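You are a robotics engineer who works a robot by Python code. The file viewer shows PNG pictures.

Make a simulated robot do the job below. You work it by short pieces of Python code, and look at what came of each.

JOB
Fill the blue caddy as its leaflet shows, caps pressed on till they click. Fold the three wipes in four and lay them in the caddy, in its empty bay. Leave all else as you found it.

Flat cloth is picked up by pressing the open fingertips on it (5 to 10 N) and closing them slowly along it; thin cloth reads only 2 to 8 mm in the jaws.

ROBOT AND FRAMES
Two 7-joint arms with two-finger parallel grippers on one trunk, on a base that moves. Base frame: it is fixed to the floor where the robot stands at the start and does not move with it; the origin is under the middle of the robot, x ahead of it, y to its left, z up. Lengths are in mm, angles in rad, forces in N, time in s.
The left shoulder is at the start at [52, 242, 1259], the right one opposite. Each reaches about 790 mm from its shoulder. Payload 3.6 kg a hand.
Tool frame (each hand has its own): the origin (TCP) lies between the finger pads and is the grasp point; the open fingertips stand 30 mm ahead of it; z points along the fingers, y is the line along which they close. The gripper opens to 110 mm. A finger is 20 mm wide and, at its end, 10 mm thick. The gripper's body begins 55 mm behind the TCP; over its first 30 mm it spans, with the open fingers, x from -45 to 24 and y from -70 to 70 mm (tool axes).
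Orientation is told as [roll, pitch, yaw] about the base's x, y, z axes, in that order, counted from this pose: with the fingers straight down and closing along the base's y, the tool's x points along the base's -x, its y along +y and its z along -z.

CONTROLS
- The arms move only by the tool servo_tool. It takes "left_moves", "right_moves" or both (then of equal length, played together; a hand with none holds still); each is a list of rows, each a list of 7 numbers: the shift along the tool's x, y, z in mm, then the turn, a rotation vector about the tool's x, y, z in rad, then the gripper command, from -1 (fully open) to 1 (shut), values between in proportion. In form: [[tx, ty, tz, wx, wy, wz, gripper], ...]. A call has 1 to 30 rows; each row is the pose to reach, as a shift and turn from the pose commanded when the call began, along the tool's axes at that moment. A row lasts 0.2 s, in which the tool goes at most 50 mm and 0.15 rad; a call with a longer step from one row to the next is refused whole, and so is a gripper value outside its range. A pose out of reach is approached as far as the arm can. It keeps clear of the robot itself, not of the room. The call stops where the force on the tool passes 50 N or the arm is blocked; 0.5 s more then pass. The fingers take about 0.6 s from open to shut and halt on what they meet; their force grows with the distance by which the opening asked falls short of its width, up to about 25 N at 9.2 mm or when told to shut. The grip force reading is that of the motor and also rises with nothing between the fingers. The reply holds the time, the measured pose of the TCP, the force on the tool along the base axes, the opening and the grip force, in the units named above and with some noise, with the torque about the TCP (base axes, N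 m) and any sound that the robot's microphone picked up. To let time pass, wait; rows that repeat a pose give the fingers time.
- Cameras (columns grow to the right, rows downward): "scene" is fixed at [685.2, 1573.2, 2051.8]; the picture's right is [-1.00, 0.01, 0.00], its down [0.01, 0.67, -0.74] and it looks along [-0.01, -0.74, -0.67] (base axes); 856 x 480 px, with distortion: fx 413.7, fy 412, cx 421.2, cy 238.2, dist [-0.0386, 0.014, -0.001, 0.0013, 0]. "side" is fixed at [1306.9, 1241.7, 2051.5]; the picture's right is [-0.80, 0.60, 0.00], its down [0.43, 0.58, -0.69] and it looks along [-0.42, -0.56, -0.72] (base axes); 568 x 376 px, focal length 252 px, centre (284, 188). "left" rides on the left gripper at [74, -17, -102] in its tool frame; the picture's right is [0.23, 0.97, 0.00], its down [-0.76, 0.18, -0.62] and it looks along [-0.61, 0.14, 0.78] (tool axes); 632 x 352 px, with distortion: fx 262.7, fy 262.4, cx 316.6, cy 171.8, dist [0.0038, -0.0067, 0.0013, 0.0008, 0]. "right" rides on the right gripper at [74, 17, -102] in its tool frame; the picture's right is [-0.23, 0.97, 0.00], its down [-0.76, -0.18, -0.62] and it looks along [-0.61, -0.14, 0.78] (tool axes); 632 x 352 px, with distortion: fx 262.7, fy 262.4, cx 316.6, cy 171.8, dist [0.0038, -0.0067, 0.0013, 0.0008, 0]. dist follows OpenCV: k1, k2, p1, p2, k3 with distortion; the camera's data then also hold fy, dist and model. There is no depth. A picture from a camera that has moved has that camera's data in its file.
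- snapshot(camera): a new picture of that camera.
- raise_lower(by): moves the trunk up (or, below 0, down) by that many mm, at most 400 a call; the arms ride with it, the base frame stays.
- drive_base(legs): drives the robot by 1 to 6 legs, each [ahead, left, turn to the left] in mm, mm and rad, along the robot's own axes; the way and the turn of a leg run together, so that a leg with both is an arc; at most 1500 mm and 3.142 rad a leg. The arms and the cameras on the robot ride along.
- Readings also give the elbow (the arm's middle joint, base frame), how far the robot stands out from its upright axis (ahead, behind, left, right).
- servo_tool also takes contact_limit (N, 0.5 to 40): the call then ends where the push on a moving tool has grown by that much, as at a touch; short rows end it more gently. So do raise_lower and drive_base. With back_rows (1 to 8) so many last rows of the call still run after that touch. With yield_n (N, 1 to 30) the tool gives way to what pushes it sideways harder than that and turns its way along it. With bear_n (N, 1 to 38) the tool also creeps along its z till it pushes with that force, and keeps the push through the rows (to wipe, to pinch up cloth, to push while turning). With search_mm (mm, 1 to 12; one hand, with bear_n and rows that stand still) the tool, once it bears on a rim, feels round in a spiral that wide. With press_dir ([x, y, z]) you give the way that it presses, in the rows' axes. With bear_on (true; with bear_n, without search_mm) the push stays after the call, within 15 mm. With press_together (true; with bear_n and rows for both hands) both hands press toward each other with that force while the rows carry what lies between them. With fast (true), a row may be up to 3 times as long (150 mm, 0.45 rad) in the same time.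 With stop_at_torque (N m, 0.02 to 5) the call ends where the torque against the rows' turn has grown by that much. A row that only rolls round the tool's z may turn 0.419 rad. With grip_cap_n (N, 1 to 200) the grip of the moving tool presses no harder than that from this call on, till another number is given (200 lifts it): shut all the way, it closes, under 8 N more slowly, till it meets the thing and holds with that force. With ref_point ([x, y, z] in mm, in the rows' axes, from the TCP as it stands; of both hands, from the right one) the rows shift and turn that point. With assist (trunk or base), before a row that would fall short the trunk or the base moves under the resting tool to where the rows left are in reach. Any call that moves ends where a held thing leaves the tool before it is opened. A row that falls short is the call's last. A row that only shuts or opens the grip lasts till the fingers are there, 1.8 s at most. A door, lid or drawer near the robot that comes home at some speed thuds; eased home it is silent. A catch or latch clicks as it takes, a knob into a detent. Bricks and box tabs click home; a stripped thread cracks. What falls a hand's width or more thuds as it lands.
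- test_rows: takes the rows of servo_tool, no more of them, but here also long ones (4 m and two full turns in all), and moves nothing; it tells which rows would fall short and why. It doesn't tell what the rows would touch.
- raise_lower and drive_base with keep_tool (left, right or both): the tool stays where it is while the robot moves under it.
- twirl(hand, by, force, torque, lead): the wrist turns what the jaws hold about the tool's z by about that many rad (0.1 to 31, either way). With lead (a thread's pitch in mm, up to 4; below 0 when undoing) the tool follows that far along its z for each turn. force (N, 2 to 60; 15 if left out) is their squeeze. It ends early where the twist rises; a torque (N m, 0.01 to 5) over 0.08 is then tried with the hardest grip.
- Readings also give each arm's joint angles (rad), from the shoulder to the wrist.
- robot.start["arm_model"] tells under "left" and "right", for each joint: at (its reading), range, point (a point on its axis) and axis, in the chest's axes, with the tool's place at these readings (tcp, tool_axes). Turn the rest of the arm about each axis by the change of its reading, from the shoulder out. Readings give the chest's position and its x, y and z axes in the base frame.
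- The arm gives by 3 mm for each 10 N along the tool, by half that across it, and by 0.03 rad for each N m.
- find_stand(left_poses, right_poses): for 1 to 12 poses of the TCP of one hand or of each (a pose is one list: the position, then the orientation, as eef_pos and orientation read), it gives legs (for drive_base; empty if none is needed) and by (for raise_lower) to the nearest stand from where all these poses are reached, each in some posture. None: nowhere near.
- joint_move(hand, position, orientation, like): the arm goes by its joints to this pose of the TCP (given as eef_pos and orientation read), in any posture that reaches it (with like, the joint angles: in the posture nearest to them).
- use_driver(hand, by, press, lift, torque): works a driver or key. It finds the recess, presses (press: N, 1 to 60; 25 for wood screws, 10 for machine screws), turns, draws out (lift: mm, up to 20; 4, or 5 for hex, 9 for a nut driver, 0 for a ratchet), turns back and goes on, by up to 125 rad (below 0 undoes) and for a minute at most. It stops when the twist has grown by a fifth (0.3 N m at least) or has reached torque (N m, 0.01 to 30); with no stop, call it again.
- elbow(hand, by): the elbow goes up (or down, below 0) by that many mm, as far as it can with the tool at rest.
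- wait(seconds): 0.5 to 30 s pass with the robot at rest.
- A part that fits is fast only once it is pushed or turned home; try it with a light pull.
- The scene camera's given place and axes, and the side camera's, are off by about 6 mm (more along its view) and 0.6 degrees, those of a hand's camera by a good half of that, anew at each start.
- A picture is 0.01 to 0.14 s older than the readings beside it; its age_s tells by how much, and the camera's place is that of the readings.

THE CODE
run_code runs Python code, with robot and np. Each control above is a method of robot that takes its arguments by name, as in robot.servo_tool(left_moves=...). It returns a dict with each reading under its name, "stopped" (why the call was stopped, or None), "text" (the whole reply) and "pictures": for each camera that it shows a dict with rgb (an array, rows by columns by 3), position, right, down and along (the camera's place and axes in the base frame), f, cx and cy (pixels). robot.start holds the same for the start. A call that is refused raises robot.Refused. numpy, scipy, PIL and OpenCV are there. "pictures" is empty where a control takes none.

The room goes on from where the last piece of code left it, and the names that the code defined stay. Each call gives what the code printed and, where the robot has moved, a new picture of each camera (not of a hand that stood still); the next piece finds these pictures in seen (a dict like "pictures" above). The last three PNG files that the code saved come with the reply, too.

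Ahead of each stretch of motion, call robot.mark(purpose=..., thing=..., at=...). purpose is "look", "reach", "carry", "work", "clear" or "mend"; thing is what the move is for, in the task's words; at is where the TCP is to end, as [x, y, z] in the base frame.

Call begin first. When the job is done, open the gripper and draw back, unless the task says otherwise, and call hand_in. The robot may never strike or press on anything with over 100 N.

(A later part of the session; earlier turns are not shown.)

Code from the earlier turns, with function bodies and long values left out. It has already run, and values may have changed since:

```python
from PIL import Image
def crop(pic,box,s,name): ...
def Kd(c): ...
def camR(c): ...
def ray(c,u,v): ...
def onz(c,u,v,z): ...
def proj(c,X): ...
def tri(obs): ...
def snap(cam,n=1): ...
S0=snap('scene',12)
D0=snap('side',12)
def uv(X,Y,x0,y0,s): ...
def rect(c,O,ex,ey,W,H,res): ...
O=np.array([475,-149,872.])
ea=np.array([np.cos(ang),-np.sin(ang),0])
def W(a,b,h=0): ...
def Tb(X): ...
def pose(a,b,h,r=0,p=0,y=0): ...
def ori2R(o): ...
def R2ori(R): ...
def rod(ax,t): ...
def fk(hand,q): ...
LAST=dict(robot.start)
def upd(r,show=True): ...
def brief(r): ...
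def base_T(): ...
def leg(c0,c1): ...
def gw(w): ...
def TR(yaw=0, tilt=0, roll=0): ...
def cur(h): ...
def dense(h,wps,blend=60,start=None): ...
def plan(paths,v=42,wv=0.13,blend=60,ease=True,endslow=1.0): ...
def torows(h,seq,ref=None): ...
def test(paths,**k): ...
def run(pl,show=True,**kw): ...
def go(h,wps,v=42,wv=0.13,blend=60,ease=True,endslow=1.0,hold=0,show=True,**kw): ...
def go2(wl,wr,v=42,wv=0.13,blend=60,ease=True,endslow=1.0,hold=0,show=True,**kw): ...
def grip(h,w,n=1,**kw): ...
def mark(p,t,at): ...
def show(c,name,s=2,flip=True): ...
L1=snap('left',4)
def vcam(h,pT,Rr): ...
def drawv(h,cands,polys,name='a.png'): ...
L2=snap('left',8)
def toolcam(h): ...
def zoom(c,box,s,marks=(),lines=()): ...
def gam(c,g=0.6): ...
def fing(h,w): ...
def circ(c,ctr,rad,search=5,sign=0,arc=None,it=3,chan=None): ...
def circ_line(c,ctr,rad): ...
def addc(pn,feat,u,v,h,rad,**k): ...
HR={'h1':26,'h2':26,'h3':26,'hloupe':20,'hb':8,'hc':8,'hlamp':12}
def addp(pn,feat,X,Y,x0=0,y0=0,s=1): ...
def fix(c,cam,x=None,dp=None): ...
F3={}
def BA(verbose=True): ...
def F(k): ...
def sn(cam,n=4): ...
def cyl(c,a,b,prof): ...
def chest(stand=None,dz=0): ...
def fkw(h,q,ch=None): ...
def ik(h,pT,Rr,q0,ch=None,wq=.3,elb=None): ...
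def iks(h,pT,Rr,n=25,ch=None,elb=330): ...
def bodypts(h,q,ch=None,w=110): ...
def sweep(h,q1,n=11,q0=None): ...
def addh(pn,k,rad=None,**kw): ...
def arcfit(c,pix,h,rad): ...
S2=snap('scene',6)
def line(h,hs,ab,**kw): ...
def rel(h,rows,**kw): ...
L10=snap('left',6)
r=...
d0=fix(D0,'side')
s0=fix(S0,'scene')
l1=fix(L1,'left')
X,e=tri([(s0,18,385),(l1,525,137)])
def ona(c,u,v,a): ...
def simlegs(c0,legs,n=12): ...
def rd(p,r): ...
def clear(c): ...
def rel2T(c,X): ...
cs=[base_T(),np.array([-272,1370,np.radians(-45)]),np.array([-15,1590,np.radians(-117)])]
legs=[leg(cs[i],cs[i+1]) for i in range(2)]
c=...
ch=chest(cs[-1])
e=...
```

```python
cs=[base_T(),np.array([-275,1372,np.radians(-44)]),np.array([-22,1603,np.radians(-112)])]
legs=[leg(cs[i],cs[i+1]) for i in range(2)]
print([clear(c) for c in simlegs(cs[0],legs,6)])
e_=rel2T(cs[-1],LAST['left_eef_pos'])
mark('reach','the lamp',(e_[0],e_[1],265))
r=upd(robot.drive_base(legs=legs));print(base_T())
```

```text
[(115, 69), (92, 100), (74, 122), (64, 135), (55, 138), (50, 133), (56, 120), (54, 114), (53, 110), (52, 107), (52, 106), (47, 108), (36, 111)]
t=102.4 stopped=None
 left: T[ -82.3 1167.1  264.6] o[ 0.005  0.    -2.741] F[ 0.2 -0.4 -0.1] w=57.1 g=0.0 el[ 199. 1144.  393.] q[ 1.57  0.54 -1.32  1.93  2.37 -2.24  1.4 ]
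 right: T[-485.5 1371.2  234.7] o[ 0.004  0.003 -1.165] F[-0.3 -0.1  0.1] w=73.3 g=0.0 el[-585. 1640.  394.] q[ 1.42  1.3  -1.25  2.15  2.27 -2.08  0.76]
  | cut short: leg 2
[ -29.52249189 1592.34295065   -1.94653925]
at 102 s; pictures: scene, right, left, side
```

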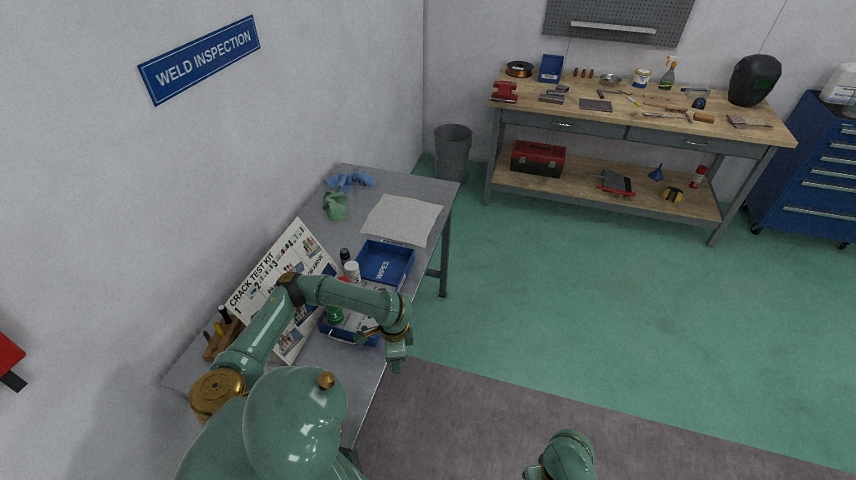

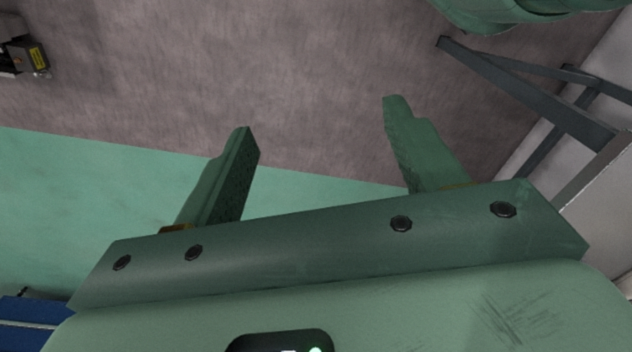

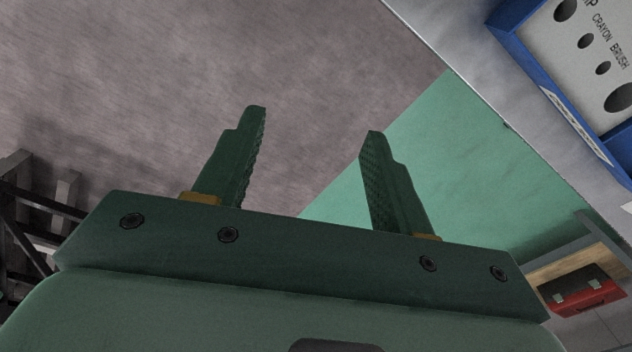

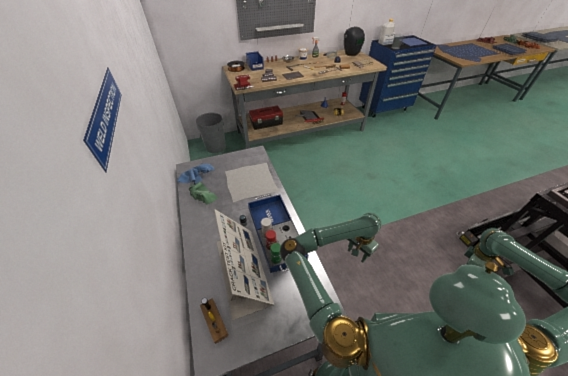

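```python
print(r['text']);print({k:v for k,v in r.items() if k not in robot.start})
print(clear(base_T()))
S3=snap('scene',6);D3=snap('side',6);L11=snap('left',4);R6=snap('right',4)
df=np.abs(S3['rgb'].astype(int)-S2['rgb'].astype(int)).sum(2)
Image.fromarray(np.clip(df*3,0,255).astype(np.uint8)).resize((1284,720)).save('a.png')
c=fix(L11,'left')
for k in('hb','hc','hlamp'): print(k,circ(c,F(k),HR[k],sign=1))
show(gam(R6),'b.png',2,False)
```

```text
clock: 102.4
left_eef_pos: [742.9, 989.9, 1113.6]
left_orientation: [0.005, 0.0, -3.042]
left_wrist_force: [0.1, -0.4, -0.1]
left_torque: [0.04, 0.01, -0.01]
left_grip_width: 57.1
left_finger_force: 0.0
left_joint angles: [1.573, 0.538, -1.323, 1.934, 2.372, -2.244, 1.398]
left_elbow: [1005.0, 884.0, 1242.0]
right_eef_pos: [418.5, 1304.5, 1083.7]
right_orientation: [0.004, 0.003, -1.466]
right_wrist_force: [-0.3, 0.0, 0.1]
right_torque: [0.0, -0.03, -0.01]
right_grip_width: 73.3
right_finger_force: 0.0
right_joint angles: [1.417, 1.304, -1.246, 2.149, 2.272, -2.075, 0.756]
right_elbow: [403.0, 1591.0, 1243.1]
trunk travel left (down, up): [-375.0, 388.0]
robot x, y, heading: [919.6, 1380.3, -2.248]
stands out: [470.0, 310.0, 440.0, 600.0]
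chest position: [899.7, 1355.0, 1261.5]
chest axes: [[-0.6243, -0.7761, -0.0894], [0.7792, -0.6268, 0.0004], [-0.0564, -0.0694, 0.996]]
cut short: leg 2
{'cut short': 'leg 2'}
(26, 101)
hb (array([100.63817097, 877.47596975,  44.94284102]), np.float64(8.07566885600597), 0.11090841746155622, 72)
hc (array([100.78336576, 927.30770368,  44.89433094]), np.float64(8.090326125628645), 0.08728345891597478, 72)
hlamp (array([100.69578944, 977.20637502,  44.88812979]), np.float64(11.027963732479224), 0.1005981589635363, 52)
at 102 s; pictures: a.png, b.png
```

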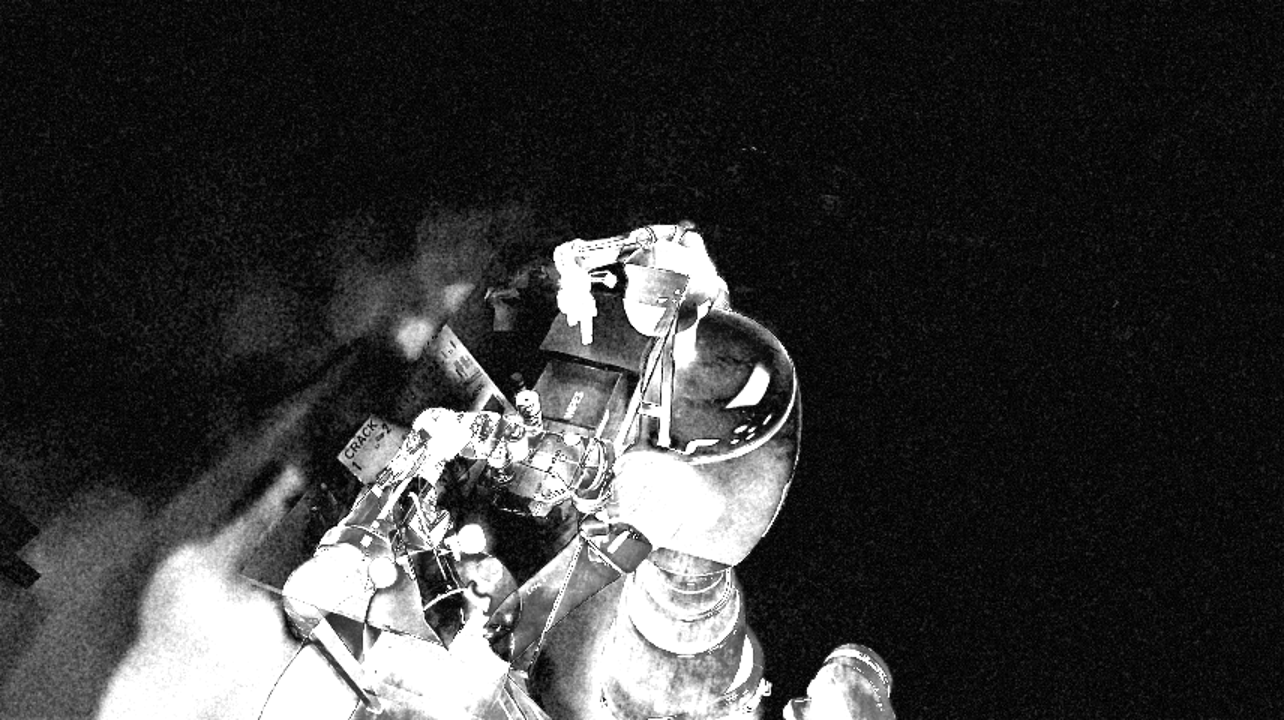

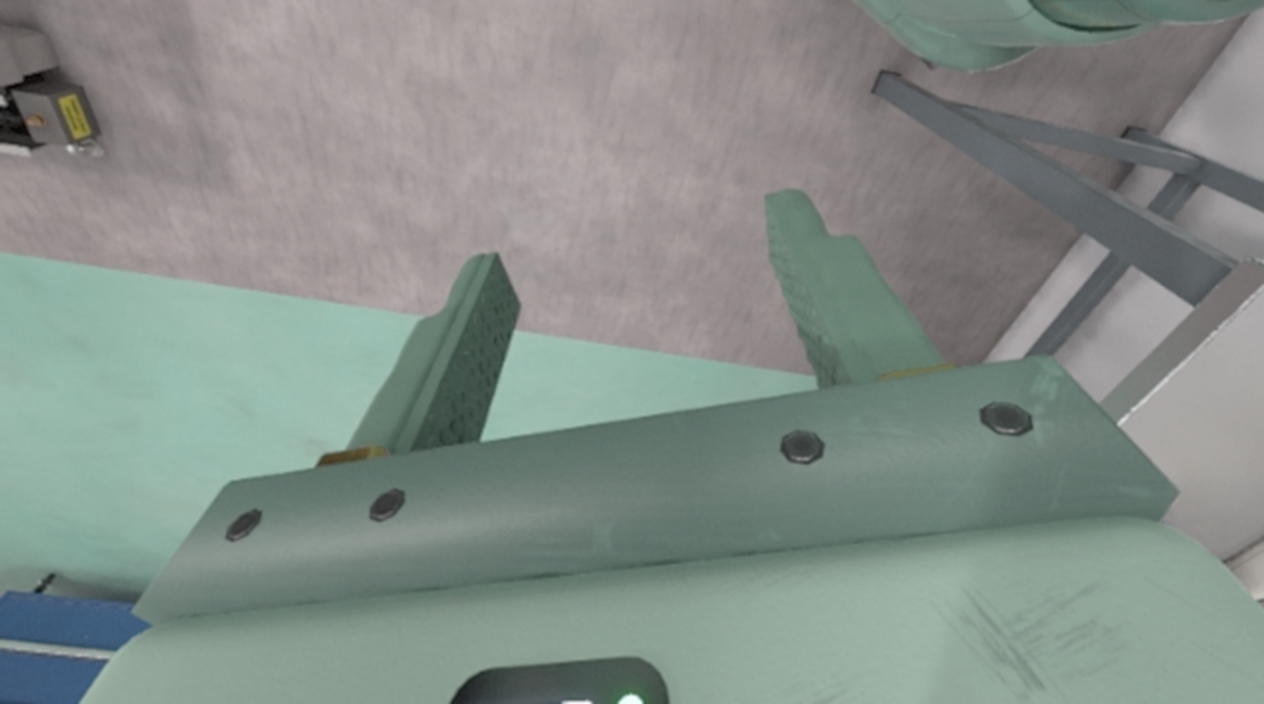

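```python
wl=[((330,1215,268),TR(-110,0),50),((545,1225,240),TR(-85,0),48),((566,1100,180),TR(-80,0),46)]
test({'left':wl+[((568,1083,105),TR(-80,0),46)]},blend=[100,50,10])
def simarm(h,pl,ch=None,q=None,elb=None):
    q=np.array(LAST[h+'_joint angles']) if q is None else q
    for p,Rr,g in pl[h]:
        q,e=ik(h,Tb(p),Rr,q,ch,elb=elb);ps=fkw(h,q,ch)[2];print(Tb(p).round(),round(e,1),'el',Tb(ps[3]).round(),'wr',Tb(ps[5]).round(),q.round(2))
simarm('left',plan({'left':wl+[((568,1083,105),TR(-80,0),46)]},blend=[100,50,10]))
```

```text
22 rows: every row is in reach
[ -62. 1169.  265.] 0.0 el [ 219. 1146.  394.] wr [ -63. 1170.  455.] [ 1.57  0.6  -1.32  2.    2.38 -2.23  1.43]
[ -22. 1174.  265.] 0.0 el [ 260. 1154.  397.] wr [ -22. 1175.  455.] [ 1.58  0.74 -1.32  2.11  2.4  -2.21  1.48]
[  18. 1179.  265.] 0.0 el [ 302. 1168.  400.] wr [  18. 1179.  455.] [ 1.58  0.88 -1.31  2.21  2.41 -2.19  1.51]
[  58. 1183.  266.] 0.0 el [ 342. 1190.  402.] wr [  58. 1184.  456.] [ 1.57  1.02 -1.3   2.3   2.43 -2.18  1.53]
[  98. 1188.  266.] 0.0 el [ 382. 1219.  405.] wr [  98. 1189.  456.] [ 1.56  1.18 -1.28  2.37  2.44 -2.16  1.51]
[ 139. 1193.  266.] 0.0 el [ 417. 1255.  409.] wr [ 138. 1193.  456.] [ 1.55  1.34 -1.26  2.41  2.44 -2.14  1.46]
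[ 179. 1197.  267.] 0.0 el [ 447. 1297.  415.] wr [ 179. 1198.  457.] [ 1.54  1.51 -1.25  2.44  2.44 -2.11  1.39]
[ 219. 1202.  267.] 0.0 el [ 469. 1343.  420.] wr [ 219. 1202.  457.] [ 1.55  1.67 -1.27  2.44  2.43 -2.08  1.29]
[ 259. 1207.  267.] 0.0 el [ 482. 1388.  424.] wr [ 259. 1207.  457.] [ 1.57  1.82 -1.3   2.42  2.42 -2.06  1.19]
[ 299. 1211.  266.] 0.0 el [ 488. 1428.  424.] wr [ 299. 1211.  456.] [ 1.59  1.95 -1.34  2.38  2.4  -2.05  1.1 ]
[ 340. 1214.  264.] 0.0 el [ 490. 1460.  422.] wr [ 340. 1214.  454.] [ 1.62  2.05 -1.38  2.32  2.38 -2.06  1.01]
[ 380. 1217.  261.] 0.0 el [ 489. 1483.  418.] wr [ 380. 1217.  451.] [ 1.64  2.13 -1.42  2.23  2.36 -2.06  0.94]
[ 420. 1219.  256.] 0.0 el [ 487. 1499.  413.] wr [ 420. 1219.  446.] [ 1.67  2.18 -1.45  2.13  2.33 -2.07  0.87]
[ 460. 1221.  251.] 0.0 el [ 486. 1508.  408.] wr [ 460. 1221.  441.] [ 1.69  2.21 -1.48  2.02  2.3  -2.07  0.81]
[ 500. 1223.  246.] 0.0 el [ 485. 1510.  403.] wr [ 500. 1223.  436.] [ 1.72  2.22 -1.51  1.89  2.27 -2.08  0.75]
[ 537. 1212.  235.] 0.0 el [ 487. 1496.  398.] wr [ 537. 1212.  425.] [ 1.75  2.17 -1.55  1.72  2.23 -2.05  0.71]
[ 553. 1179.  218.] 0.0 el [ 489. 1462.  394.] wr [ 553. 1179.  408.] [ 1.79  2.06 -1.63  1.57  2.17 -1.99  0.66]
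[ 559. 1143.  201.] 0.0 el [ 488. 1424.  394.] wr [ 559. 1143.  391.] [ 1.81  1.94 -1.71  1.42  2.13 -1.9   0.61]
[ 565. 1107.  183.] 0.0 el [ 481. 1383.  398.] wr [ 565. 1107.  373.] [ 1.81  1.81 -1.79  1.24  2.12 -1.79  0.54]
[ 567. 1093.  147.] 0.0 el [ 475. 1360.  398.] wr [ 567. 1093.  337.] [ 1.78  1.73 -1.93  1.13  2.14 -1.61  0.43]
[ 568. 1086.  119.] 0.0 el [ 469. 1343.  398.] wr [ 568. 1086.  309.] [ 1.74  1.67 -2.03  1.06  2.18 -1.47  0.34]
[ 568. 1083.  105.] 0.0 el [ 465. 1333.  397.] wr [ 568. 1083.  295.] [ 1.71  1.63 -2.08  1.02  2.22 -1.4   0.29]
at 102 s; pictures: scene, side
```

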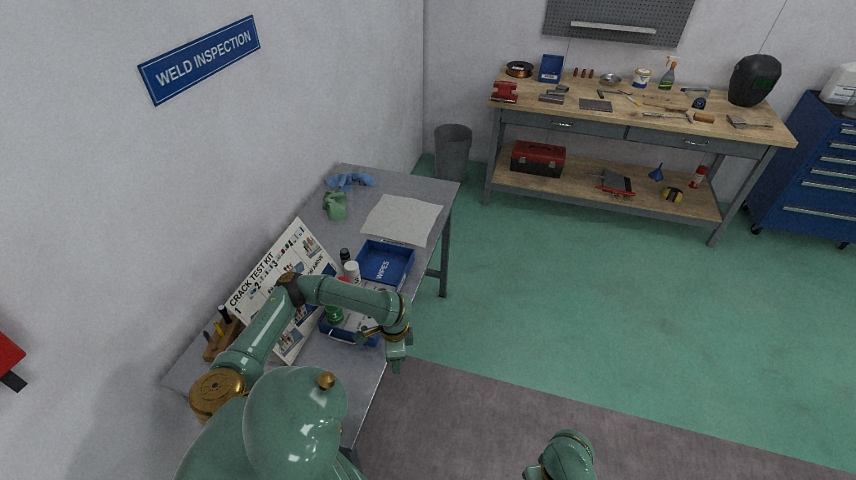

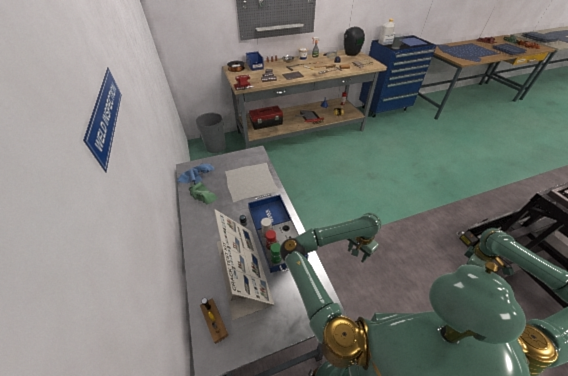

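```python
mark('reach','the lamp',wl[-1][0])
go('left',wl,blend=[100,50])
L12=snap('left',6);c=fix(L12,'left')
Image.fromarray(zoom(gam(c),(200,0,440,230),4,marks=[proj(c,F3[k])[0] for k in('lamp','yellow')])).save('a.png')
```

```text
t=107.7 stopped=None
 left: T[ 565.7 1100.3  179.6] o[ 0.004 -0.002 -1.397] F[ 1.1 -0.5  0.2] w=45.1 g=0.1 el[ 480. 1376.  400.] q[ 1.78  1.78 -1.79  1.21  2.12 -1.76  0.52]
 right: T[-484.9 1370.9  235. ] o[ 0.002  0.003 -1.165] F[-0.1  0.2  0.2] w=73.3 g=0.0 el[-585. 1640.  394.] q[ 1.42  1.3  -1.25  2.15  2.27 -2.08  0.75]
  | left joints allow a turn about the tool's z of: [3.491, -2.443]
at 108 s; pictures: scene, left, side, a.png
```

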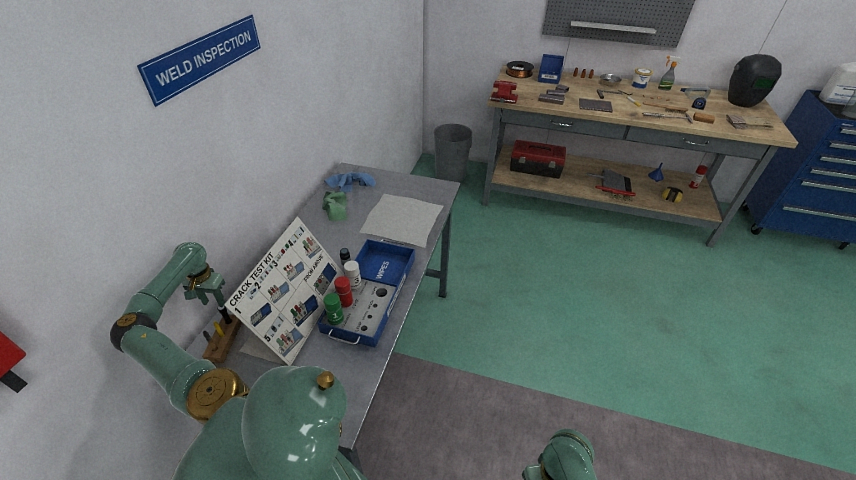

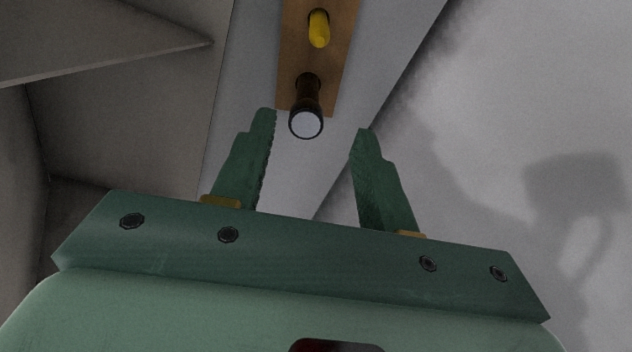

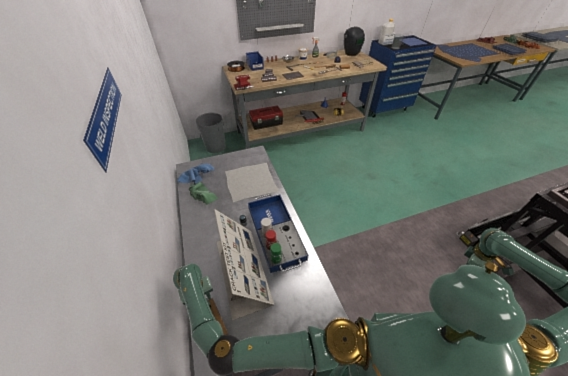

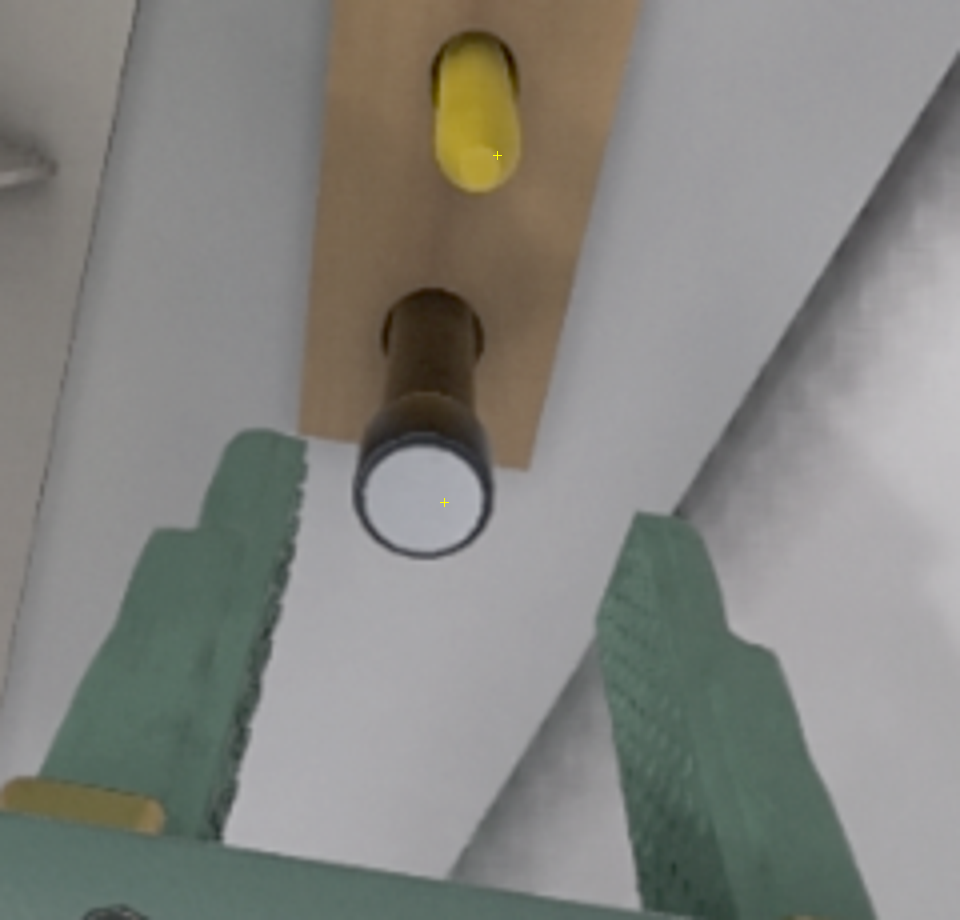

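```python
lt=circ(c,Tb(onz(c,*uv(424,496,200,0,4),O[2]+110.8)),10.8,search=2.5,sign=-1);print(lt)
print('lamp outer',circ(c,lt[0],12.5,search=1.5,sign=1))
for hh in(28,32,36,40):
    print(hh,Tb(onz(c,*uv(433,338,200,0,4),O[2]+hh)).round(1),Tb(onz(c,*uv(475,79,200,0,4),O[2]+hh)).round(1))
print('crayon top',Tb(onz(c,*uv(478,168,200,0,4),O[2]+107)))
print(tri([(c,*uv(478,168,200,0,4)),(s0,*uv(260,688,150,150,4))]))
Image.fromarray(np.hstack([zoom(gam(S0),(195,295,250,370),12,lines=cyl(s0,568,1083.3,[(1,9),(35,9),(110.8,12.5)])+cyl(s0,553.8,1138.6,[(35,6.5),(107,3)])+cyl(s0,541.8,1192.1,[(35,6.5),(129,3)])),zoom(gam(L2),(450,75,505,175),9)])).save('a.png')
```

```text
(array([ 564.37521202, 1082.02164638,  110.8       ]), np.float64(10.60568201254591), 0.09947116961526081, 72)
lamp outer (array([ 564.09820342, 1082.69103773,  110.8       ]), np.float64(12.885569911566229), 0.0997649292063425, 52)
28 [ 564.3 1080.9   28. ] [ 551.9 1135.4   28. ]
32 [ 563.9 1082.3   32. ] [ 551.7 1136.    32. ]
36 [ 563.4 1083.8   36. ] [ 551.4 1136.5   36. ]
40 [ 563.  1085.2   40. ] [ 551.2 1137.1   40. ]
crayon top [ 551.92818848 1135.69846708  107.        ]
(array([1340.26315943,  773.13964696,  957.35552101]), [1.6117609697476798, 1.6117609697479731])
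at 108 s; pictures: a.png
```

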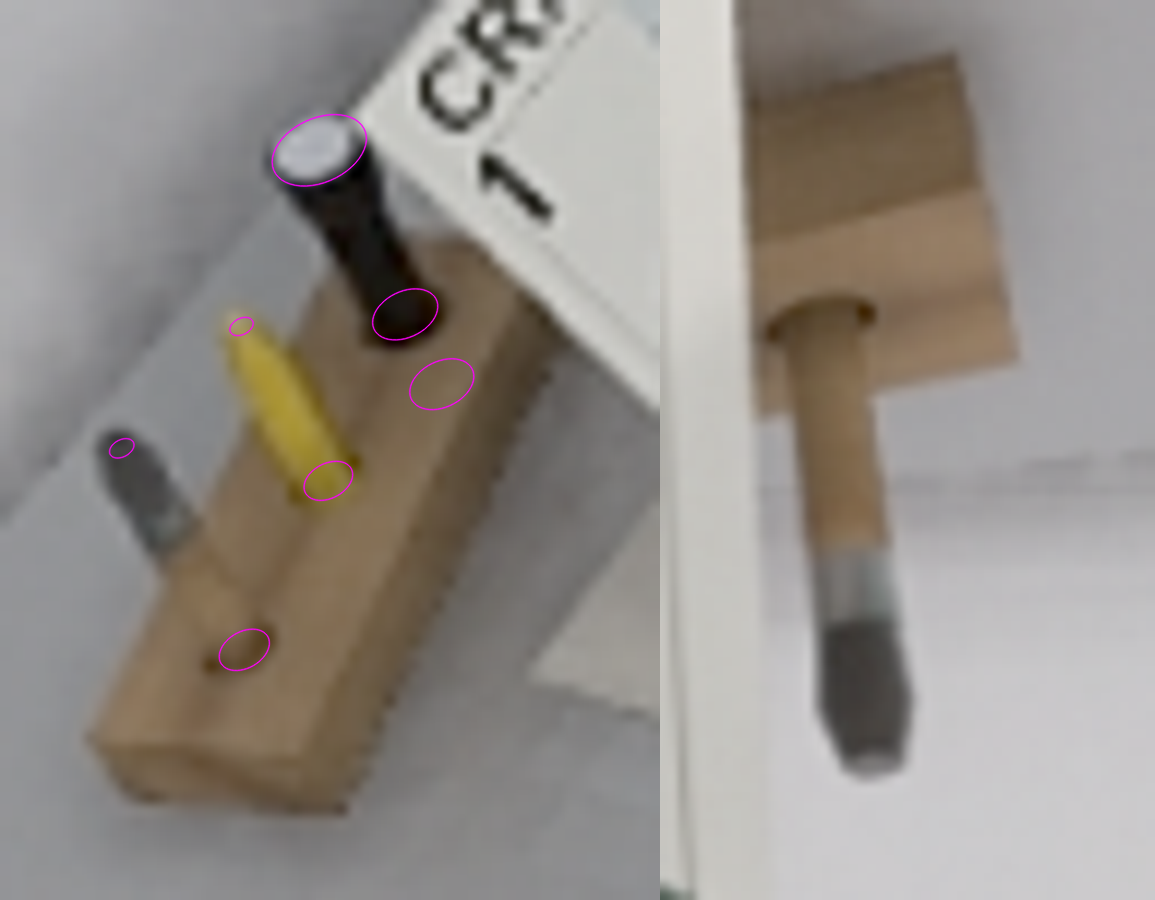

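```python
mark('reach','the lamp',(564.2,1082.5,102))
go('left',[((564.2,1082.5,150),TR(-80,0),44),((564.2,1082.5,102),None,44)],v=30,blend=20)
L13=snap('left',4)
r=grip('left',0)
L14=snap('left',4)
Image.fromarray(np.hstack([zoom(gam(x),(240,20,400,220),4) for x in(L13,L14)])).save('a.png')
if 15<r['left_grip_width']<28:
    g0=Tb(cur('left')[0])
    wl=[((g0[0],g0[1],250),None),((535,1235,262),None),((370,1232,255),None),((102.5,977.3,215),None),((102.5,977.3,156),None)]
    test({'left':wl},blend=[40,50,70,35])
    mark('carry','the lamp',wl[-1][0])
    go('left',wl,blend=[40,50,70,35])
    L15=snap('left',6);c=fix(L15,'left');tp=Tb(cur('left')[0]);hb=tp[2]-g0[2]+5
    for k in('hb','hc'): print(k,circ(c,F(k)-[3,0,0],HR[k],sign=1))
    Image.fromarray(zoom(gam(c),(240,20,400,220),5,lines=cyl(c,tp[0],tp[1],[(hb,9),(hb+106,12.5)]))).save('b.png')
```

```text
t=109.2 stopped=None
 left: T[ 564.  1082.5  102.7] o[-0.006  0.002 -1.397] F[ 0.4 -0.8 -0.2] w=45.1 g=0.0 el[ 465. 1333.  398.] q[ 1.65  1.63 -2.04  1.03  2.23 -1.39  0.29]
 right: T[-485.  1370.9  235. ] o[ 0.002  0.003 -1.165] F[-0.2 -0.1  0.2] w=73.3 g=0.2 el[-585. 1640.  394.] q[ 1.42  1.3  -1.25  2.15  2.27 -2.08  0.75]
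  | left joints allow a turn about the tool's z of: [3.316, -2.618]
t=109.7 stopped=None
 left: T[ 563.7 1082.5  102.5] o[-0.006  0.002 -1.397] F[-0.  -0.2 -0.4] w=25.0 g=25.6 el[ 465. 1333.  398.] q[ 1.65  1.63 -2.04  1.03  2.23 -1.39  0.29]
 right: T[-484.5 1370.9  235.2] o[ 0.002  0.003 -1.165] F[-0.2 -0.1  0.1] w=73.3 g=0.1 el[-585. 1640.  394.] q[ 1.42  1.3  -1.25  2.15  2.27 -2.08  0.76]
  | left joints allow a turn about the tool's z of: [3.316, -2.618]
22 rows: every row is in reach
t=114.6 stopped=None
 left: T[102.7 976.4 155.2] o[-0.006  0.003 -1.395] F[ 0.4 -0.6 -0.4] w=25.0 g=24.8 el[ 313. 1176.  370.] q[ 1.45  0.91 -1.47  1.44  2.02 -1.8   1.65]
 right: T[-485.  1370.8  235. ] o[ 0.004  0.003 -1.165] F[-0.3 -0.1 -0.1] w=73.3 g=0.1 el[-585. 1640.  394.] q[ 1.42  1.3  -1.25  2.15  2.27 -2.08  0.76]
  | left joints allow a turn about the tool's z of: [4.887, -1.396]
hb (array([106.3082432 , 875.28928704,  44.94284102]), np.float64(9.346015097048266), 0.8997781916215715, 53)
hc (array([103.51557981, 928.42236509,  44.89433094]), np.float64(5.4381999389146465), 0.3024560277891011, 52)
at 115 s; pictures: scene, left, side, a.png, b.png
```

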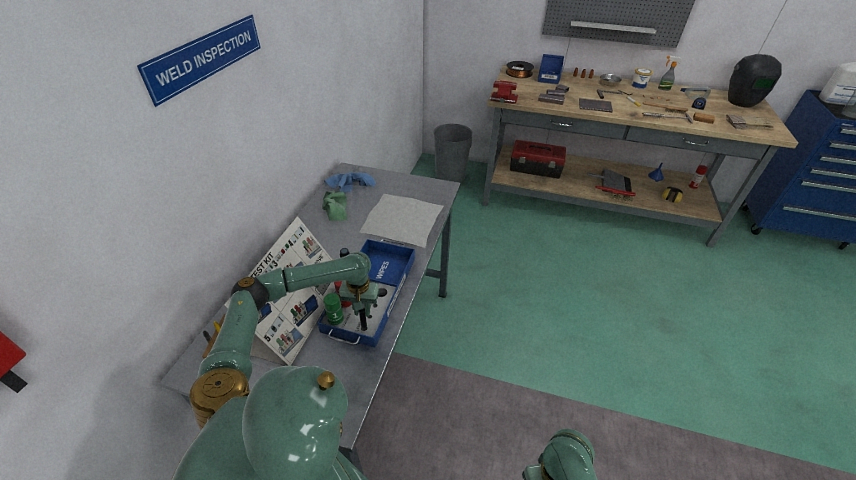

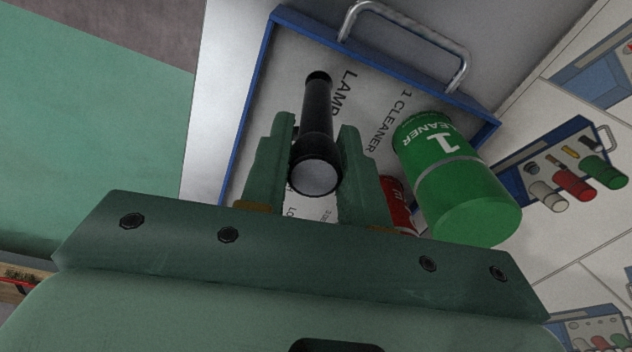

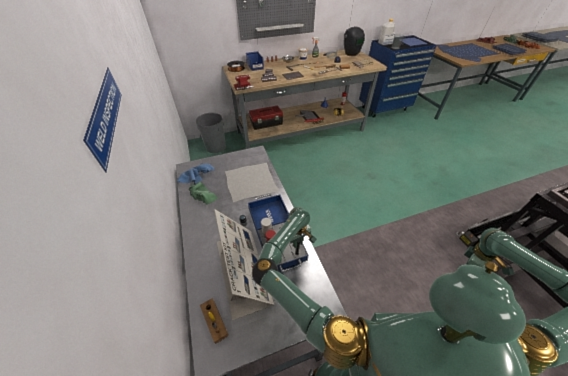

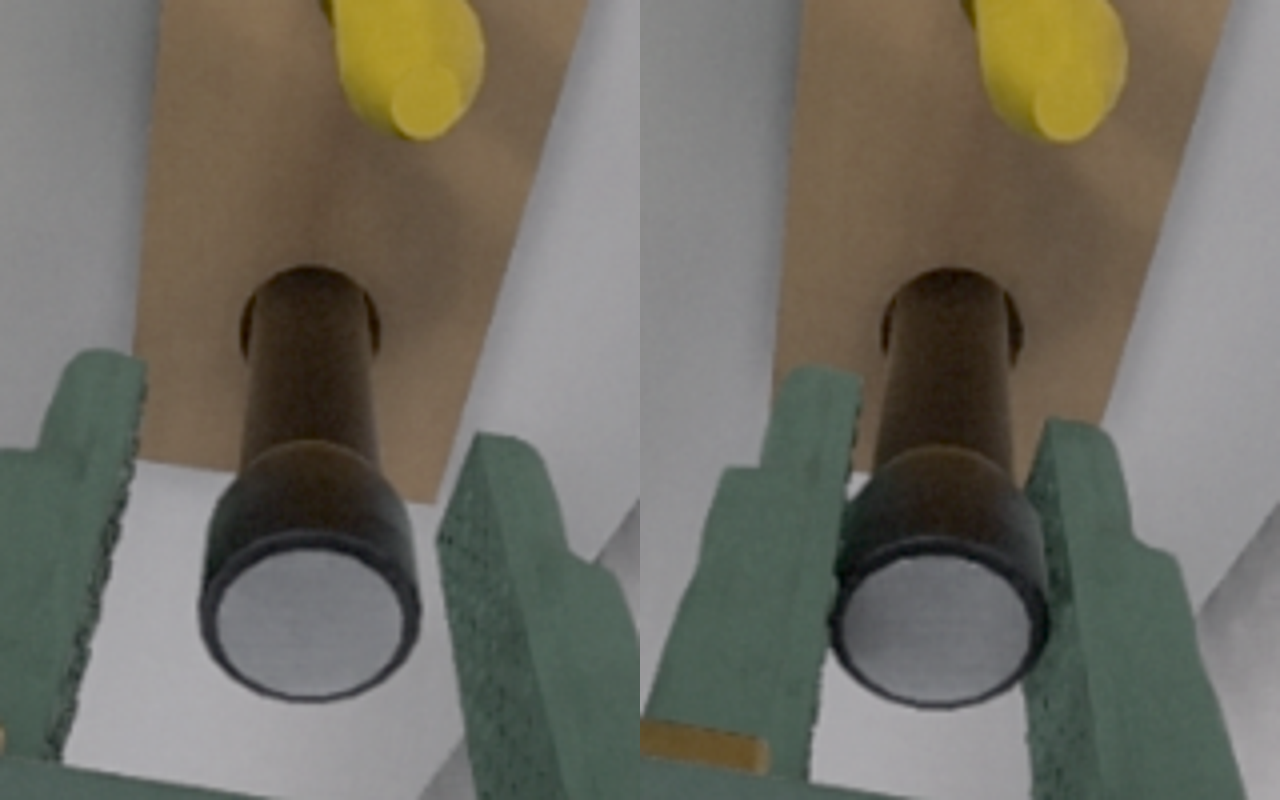

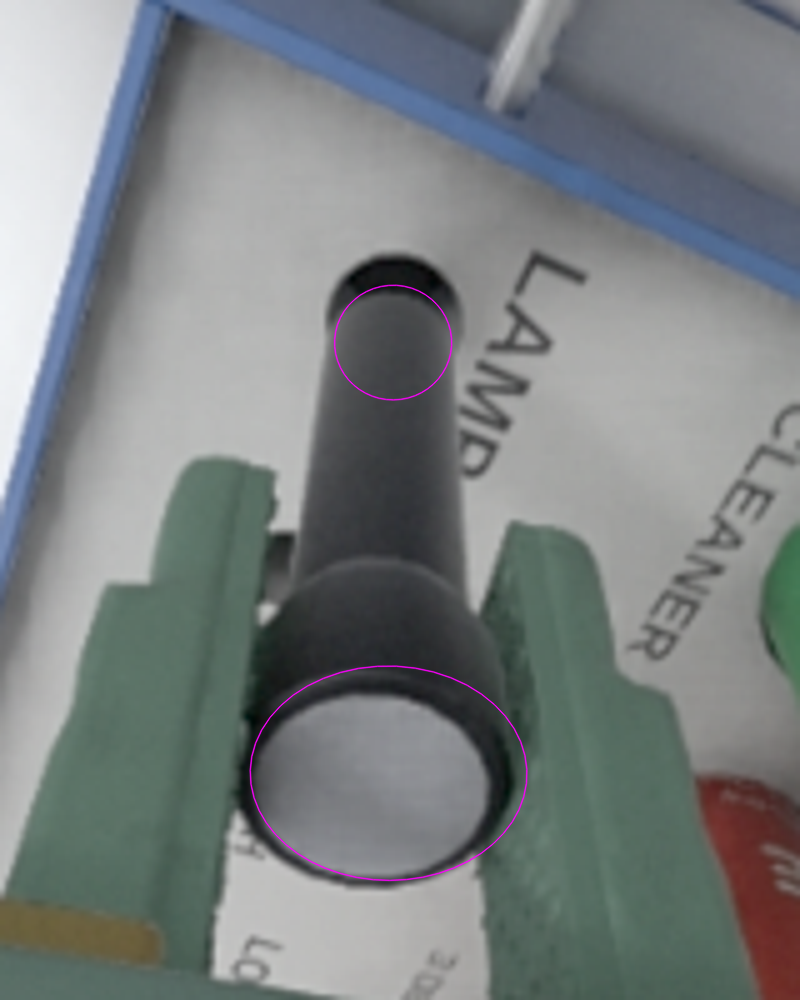

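```python
hc_=arcfit(c,[uv(*p,240,20,5) for p in[(326,312),(338,280),(365,259),(396,252),(428,260),(453,284),(463,318)]],45,11.05);print(hc_)
ft=arcfit(c,[uv(*p,240,20,5) for p in[(338,330),(358,302),(392,290),(428,301),(449,330)]],hb,9);print(ft,tp,hb)
d=hc_[0]-ft[0];print(d)
t=tp[:2]+d
mark('carry','the lamp',(t[0],t[1],102))
r=go('left',[((t[0],t[1],149),None),((t[0],t[1],96),None)],v=12,blend=0,ease=False,contact_limit=5)
```

```text
(array([103.37800112, 975.462256  ]), array([ 0.07,  0.11, -0.1 , -0.05,  0.05,  0.04,  0.06]))
(array([103.15605543, 975.7514889 ]), array([-0.02, -0.01,  0.02,  0.01, -0.03])) [102.71467372 976.4309017  155.2       ] 57.700000000000045
[ 0.22194569 -0.28923289]
t=117.7 stopped=stopped in row 5 (left hand): the force on the tool changed by as much as was asked; the commanded pose now lies on the row's line, as far along as the tool got
 left: T[103.1 976.5 100.9] o[-0.006  0.003 -1.395] F[ 0.3 -0.1 -0.6] w=25.0 g=24.8 el[ 305. 1178.  345.] q[ 1.34  0.88 -1.46  1.38  1.91 -1.68  1.57]
 right: T[-484.7 1371.   235.1] o[ 0.004  0.003 -1.165] F[0. 0. 0.] w=73.3 g=0.0 el[-585. 1640.  394.] q[ 1.42  1.3  -1.25  2.15  2.27 -2.08  0.76]
  | left joints allow a turn about the tool's z of: [4.538, -1.396]
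  | stopped in row 5 (left hand): the force on the tool changed by as much as was asked; the commanded pose now lies on the row's line, as far along as the tool got
at 118 s; pictures: scene, left, side
```

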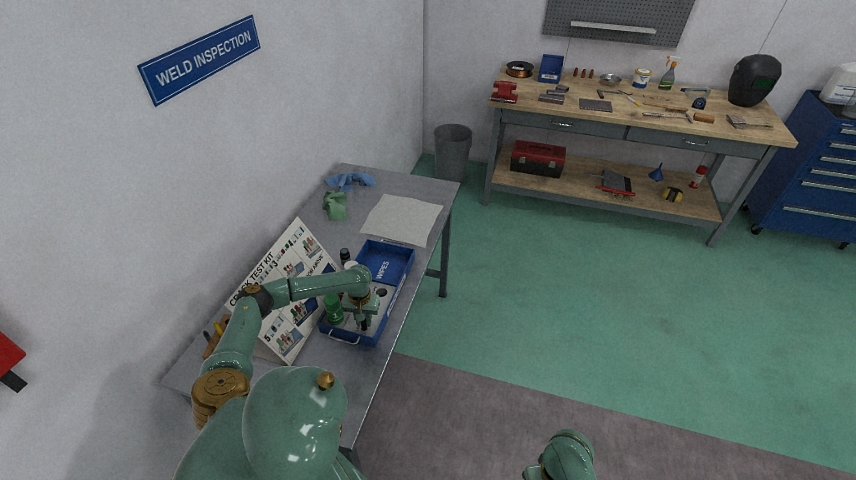

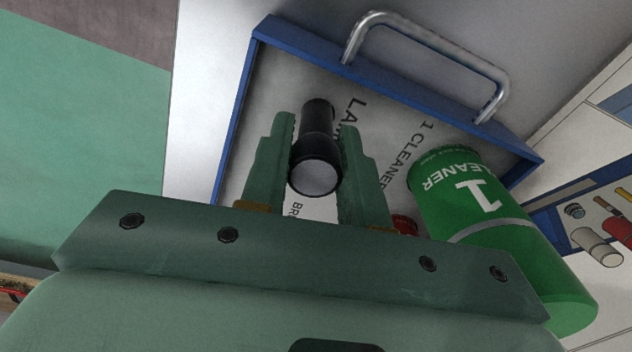

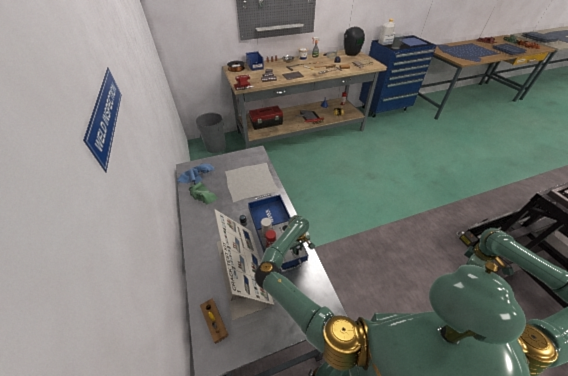

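```python
X,e=tri([(fix(L12,'left'),*uv(478,168,200,0,4)),(fix(L13,'left'),*uv(424,103,240,20,4))]);print(Tb(X),e,Tb(onz(fix(L13,'left'),*uv(424,103,240,20,4),O[2]+108)))
mark('clear','the lamp',(103,977,215))
grip('left',42)
cr=(551.8,1136.0)
wl=[((103,977,215),None,42),((370,1228,250),None,38),((535,1232,235),None,36),((cr[0],cr[1],185),None,36),((cr[0],cr[1],103),TR(-80,0),36)]
mark('reach','the crayon',wl[-1][0])
go('left',wl,blend=[40,70,45,30])
L16=snap('left',4);c=fix(L16,'left');tp=Tb(cur('left')[0])
Image.fromarray(zoom(gam(c),(240,0,400,220),4,lines=cyl(c,tp[0],tp[1],[(34,8),(97,6.5),(108,3)]))).save('a.png')
```

```text
[ 551.86705345 1135.81294582  107.87056421] [0.06124687418586579, 0.06124687418607948] [ 551.86592107 1135.77631216  108.        ]
t=118.2 stopped=None
 left: T[102.9 976.2 100.4] o[-0.006  0.003 -1.395] F[ 0.4 -0.3 -0.1] w=42.0 g=0.1 el[ 305. 1178.  345.] q[ 1.34  0.88 -1.46  1.38  1.91 -1.67  1.57]
 right: T[-484.8 1370.8  235.1] o[ 0.004  0.003 -1.165] F[-0.1 -0.  -0.2] w=73.3 g=0.0 el[-585. 1640.  394.] q[ 1.42  1.3  -1.25  2.15  2.27 -2.08  0.76]
  | left joints allow a turn about the tool's z of: [4.538, -1.396]
t=122.9 stopped=None
 left: T[ 551.7 1135.6  103.8] o[-0.002  0.002 -1.397] F[ 0.2 -0.3  0.1] w=35.9 g=0.1 el[ 484. 1407.  368.] q[ 2.03  1.9  -2.15  1.34  1.97 -1.57  0.5 ]
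 right: T[-484.7 1370.8  235. ] o[ 0.004  0.003 -1.165] F[-0.3 -0.3  0.1] w=73.3 g=0.0 el[-585. 1640.  394.] q[ 1.42  1.3  -1.25  2.15  2.27 -2.08  0.75]
  | left joints allow a turn about the tool's z of: [3.491, -2.618]
at 123 s; pictures: scene, left, side, a.png
```

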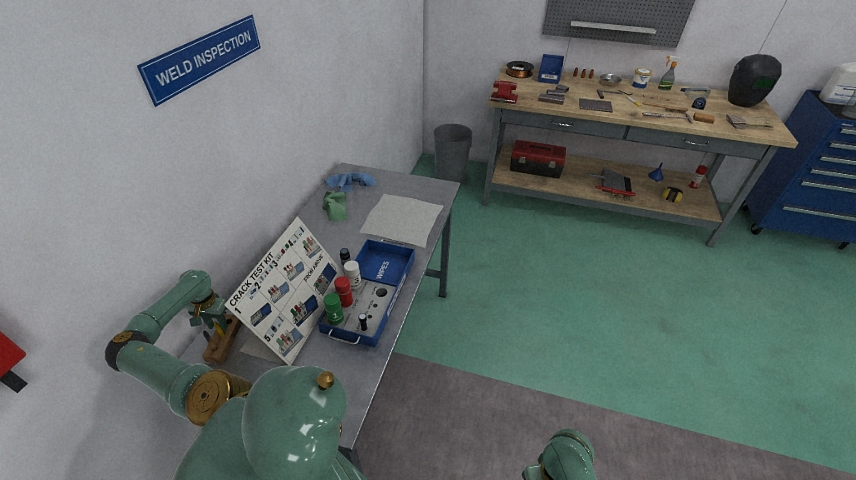

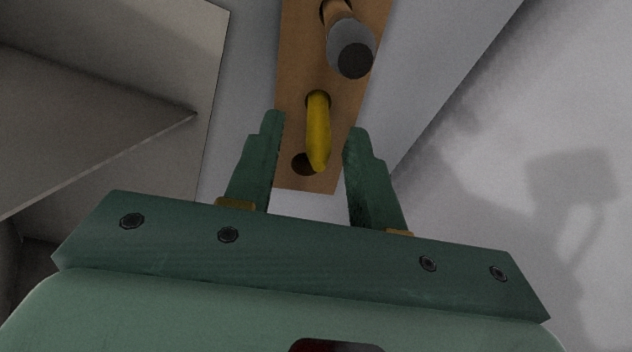

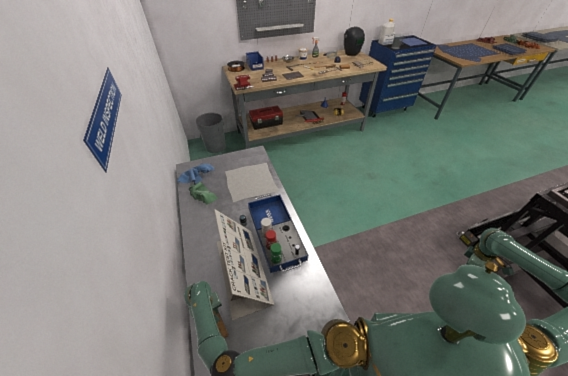

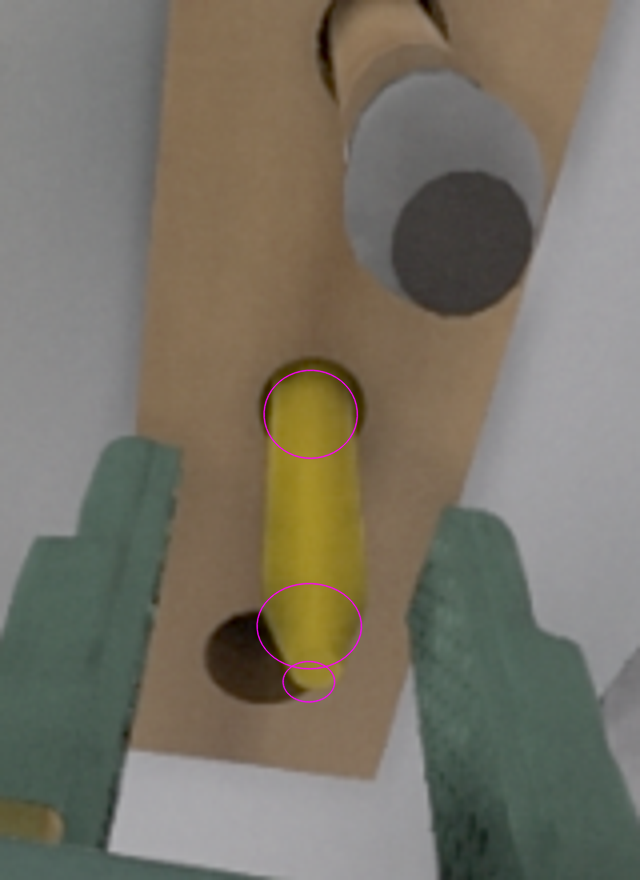

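```python
print('brush',Tb(onz(c,*uv(462,243,240,0,4),O[2]+130)),Tb(onz(c,*uv(383,45,240,0,4),O[2]+34)))
r=grip('left',0,grip_cap_n=14)
if 6<r['left_grip_width']<16:
    g0=Tb(cur('left')[0])
    wl=[((g0[0],g0[1],262),None),((530,1235,266),None),((360,1232,262),None),((103,925,258),None),((103,925,156),None)]
    test({'left':wl},blend=[25,50,70,28])
    mark('carry','the crayon',wl[-1][0])
    go('left',wl,blend=[25,50,70,28])
    L17=snap('left',6);c=fix(L17,'left');tp=Tb(cur('left')[0]);hb=tp[2]-g0[2]+5
    Image.fromarray(zoom(gam(c),(260,20,380,200),6,lines=cyl(c,tp[0],tp[1],[(hb,6.5)]))).save('b.png')
```

```text
brush [ 539.71842678 1190.35235804  130.        ] [ 539.49493059 1189.85364072   34.        ]
t=124.4 stopped=None
 left: T[ 551.9 1135.5  104.2] o[ 0.    -0.002 -1.397] F[ 0.1 -0.3  1.3] w=12.8 g=12.2 el[ 484. 1408.  368.] q[ 2.03  1.9  -2.15  1.34  1.97 -1.57  0.5 ]
 right: T[-484.6 1370.9  235.1] o[ 0.002  0.003 -1.165] F[-0.3 -0.4  0.1] w=73.3 g=0.1 el[-585. 1640.  394.] q[ 1.42  1.3  -1.25  2.15  2.27 -2.08  0.75]
  | left joints allow a turn about the tool's z of: [3.491, -2.618]
23 rows: every row is in reach
t=129.5 stopped=None
 left: T[103.  925.5 154.6] o[ 0.002  0.002 -1.399] F[ 0.5 -0.4  0. ] w=12.8 g=15.1 el[ 272. 1161.  360.] q[ 1.43  0.76 -1.36  1.12  2.   -1.87  1.49]
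 right: T[-484.7 1370.8  235.2] o[ 0.004  0.003 -1.165] F[ 0.  -0.1  0. ] w=73.3 g=0.0 el[-585. 1640.  393.] q[ 1.42  1.3  -1.25  2.15  2.28 -2.08  0.76]
  | left joints allow a turn about the tool's z of: [4.538, -1.571]
at 129 s; pictures: scene, left, side, b.png
```

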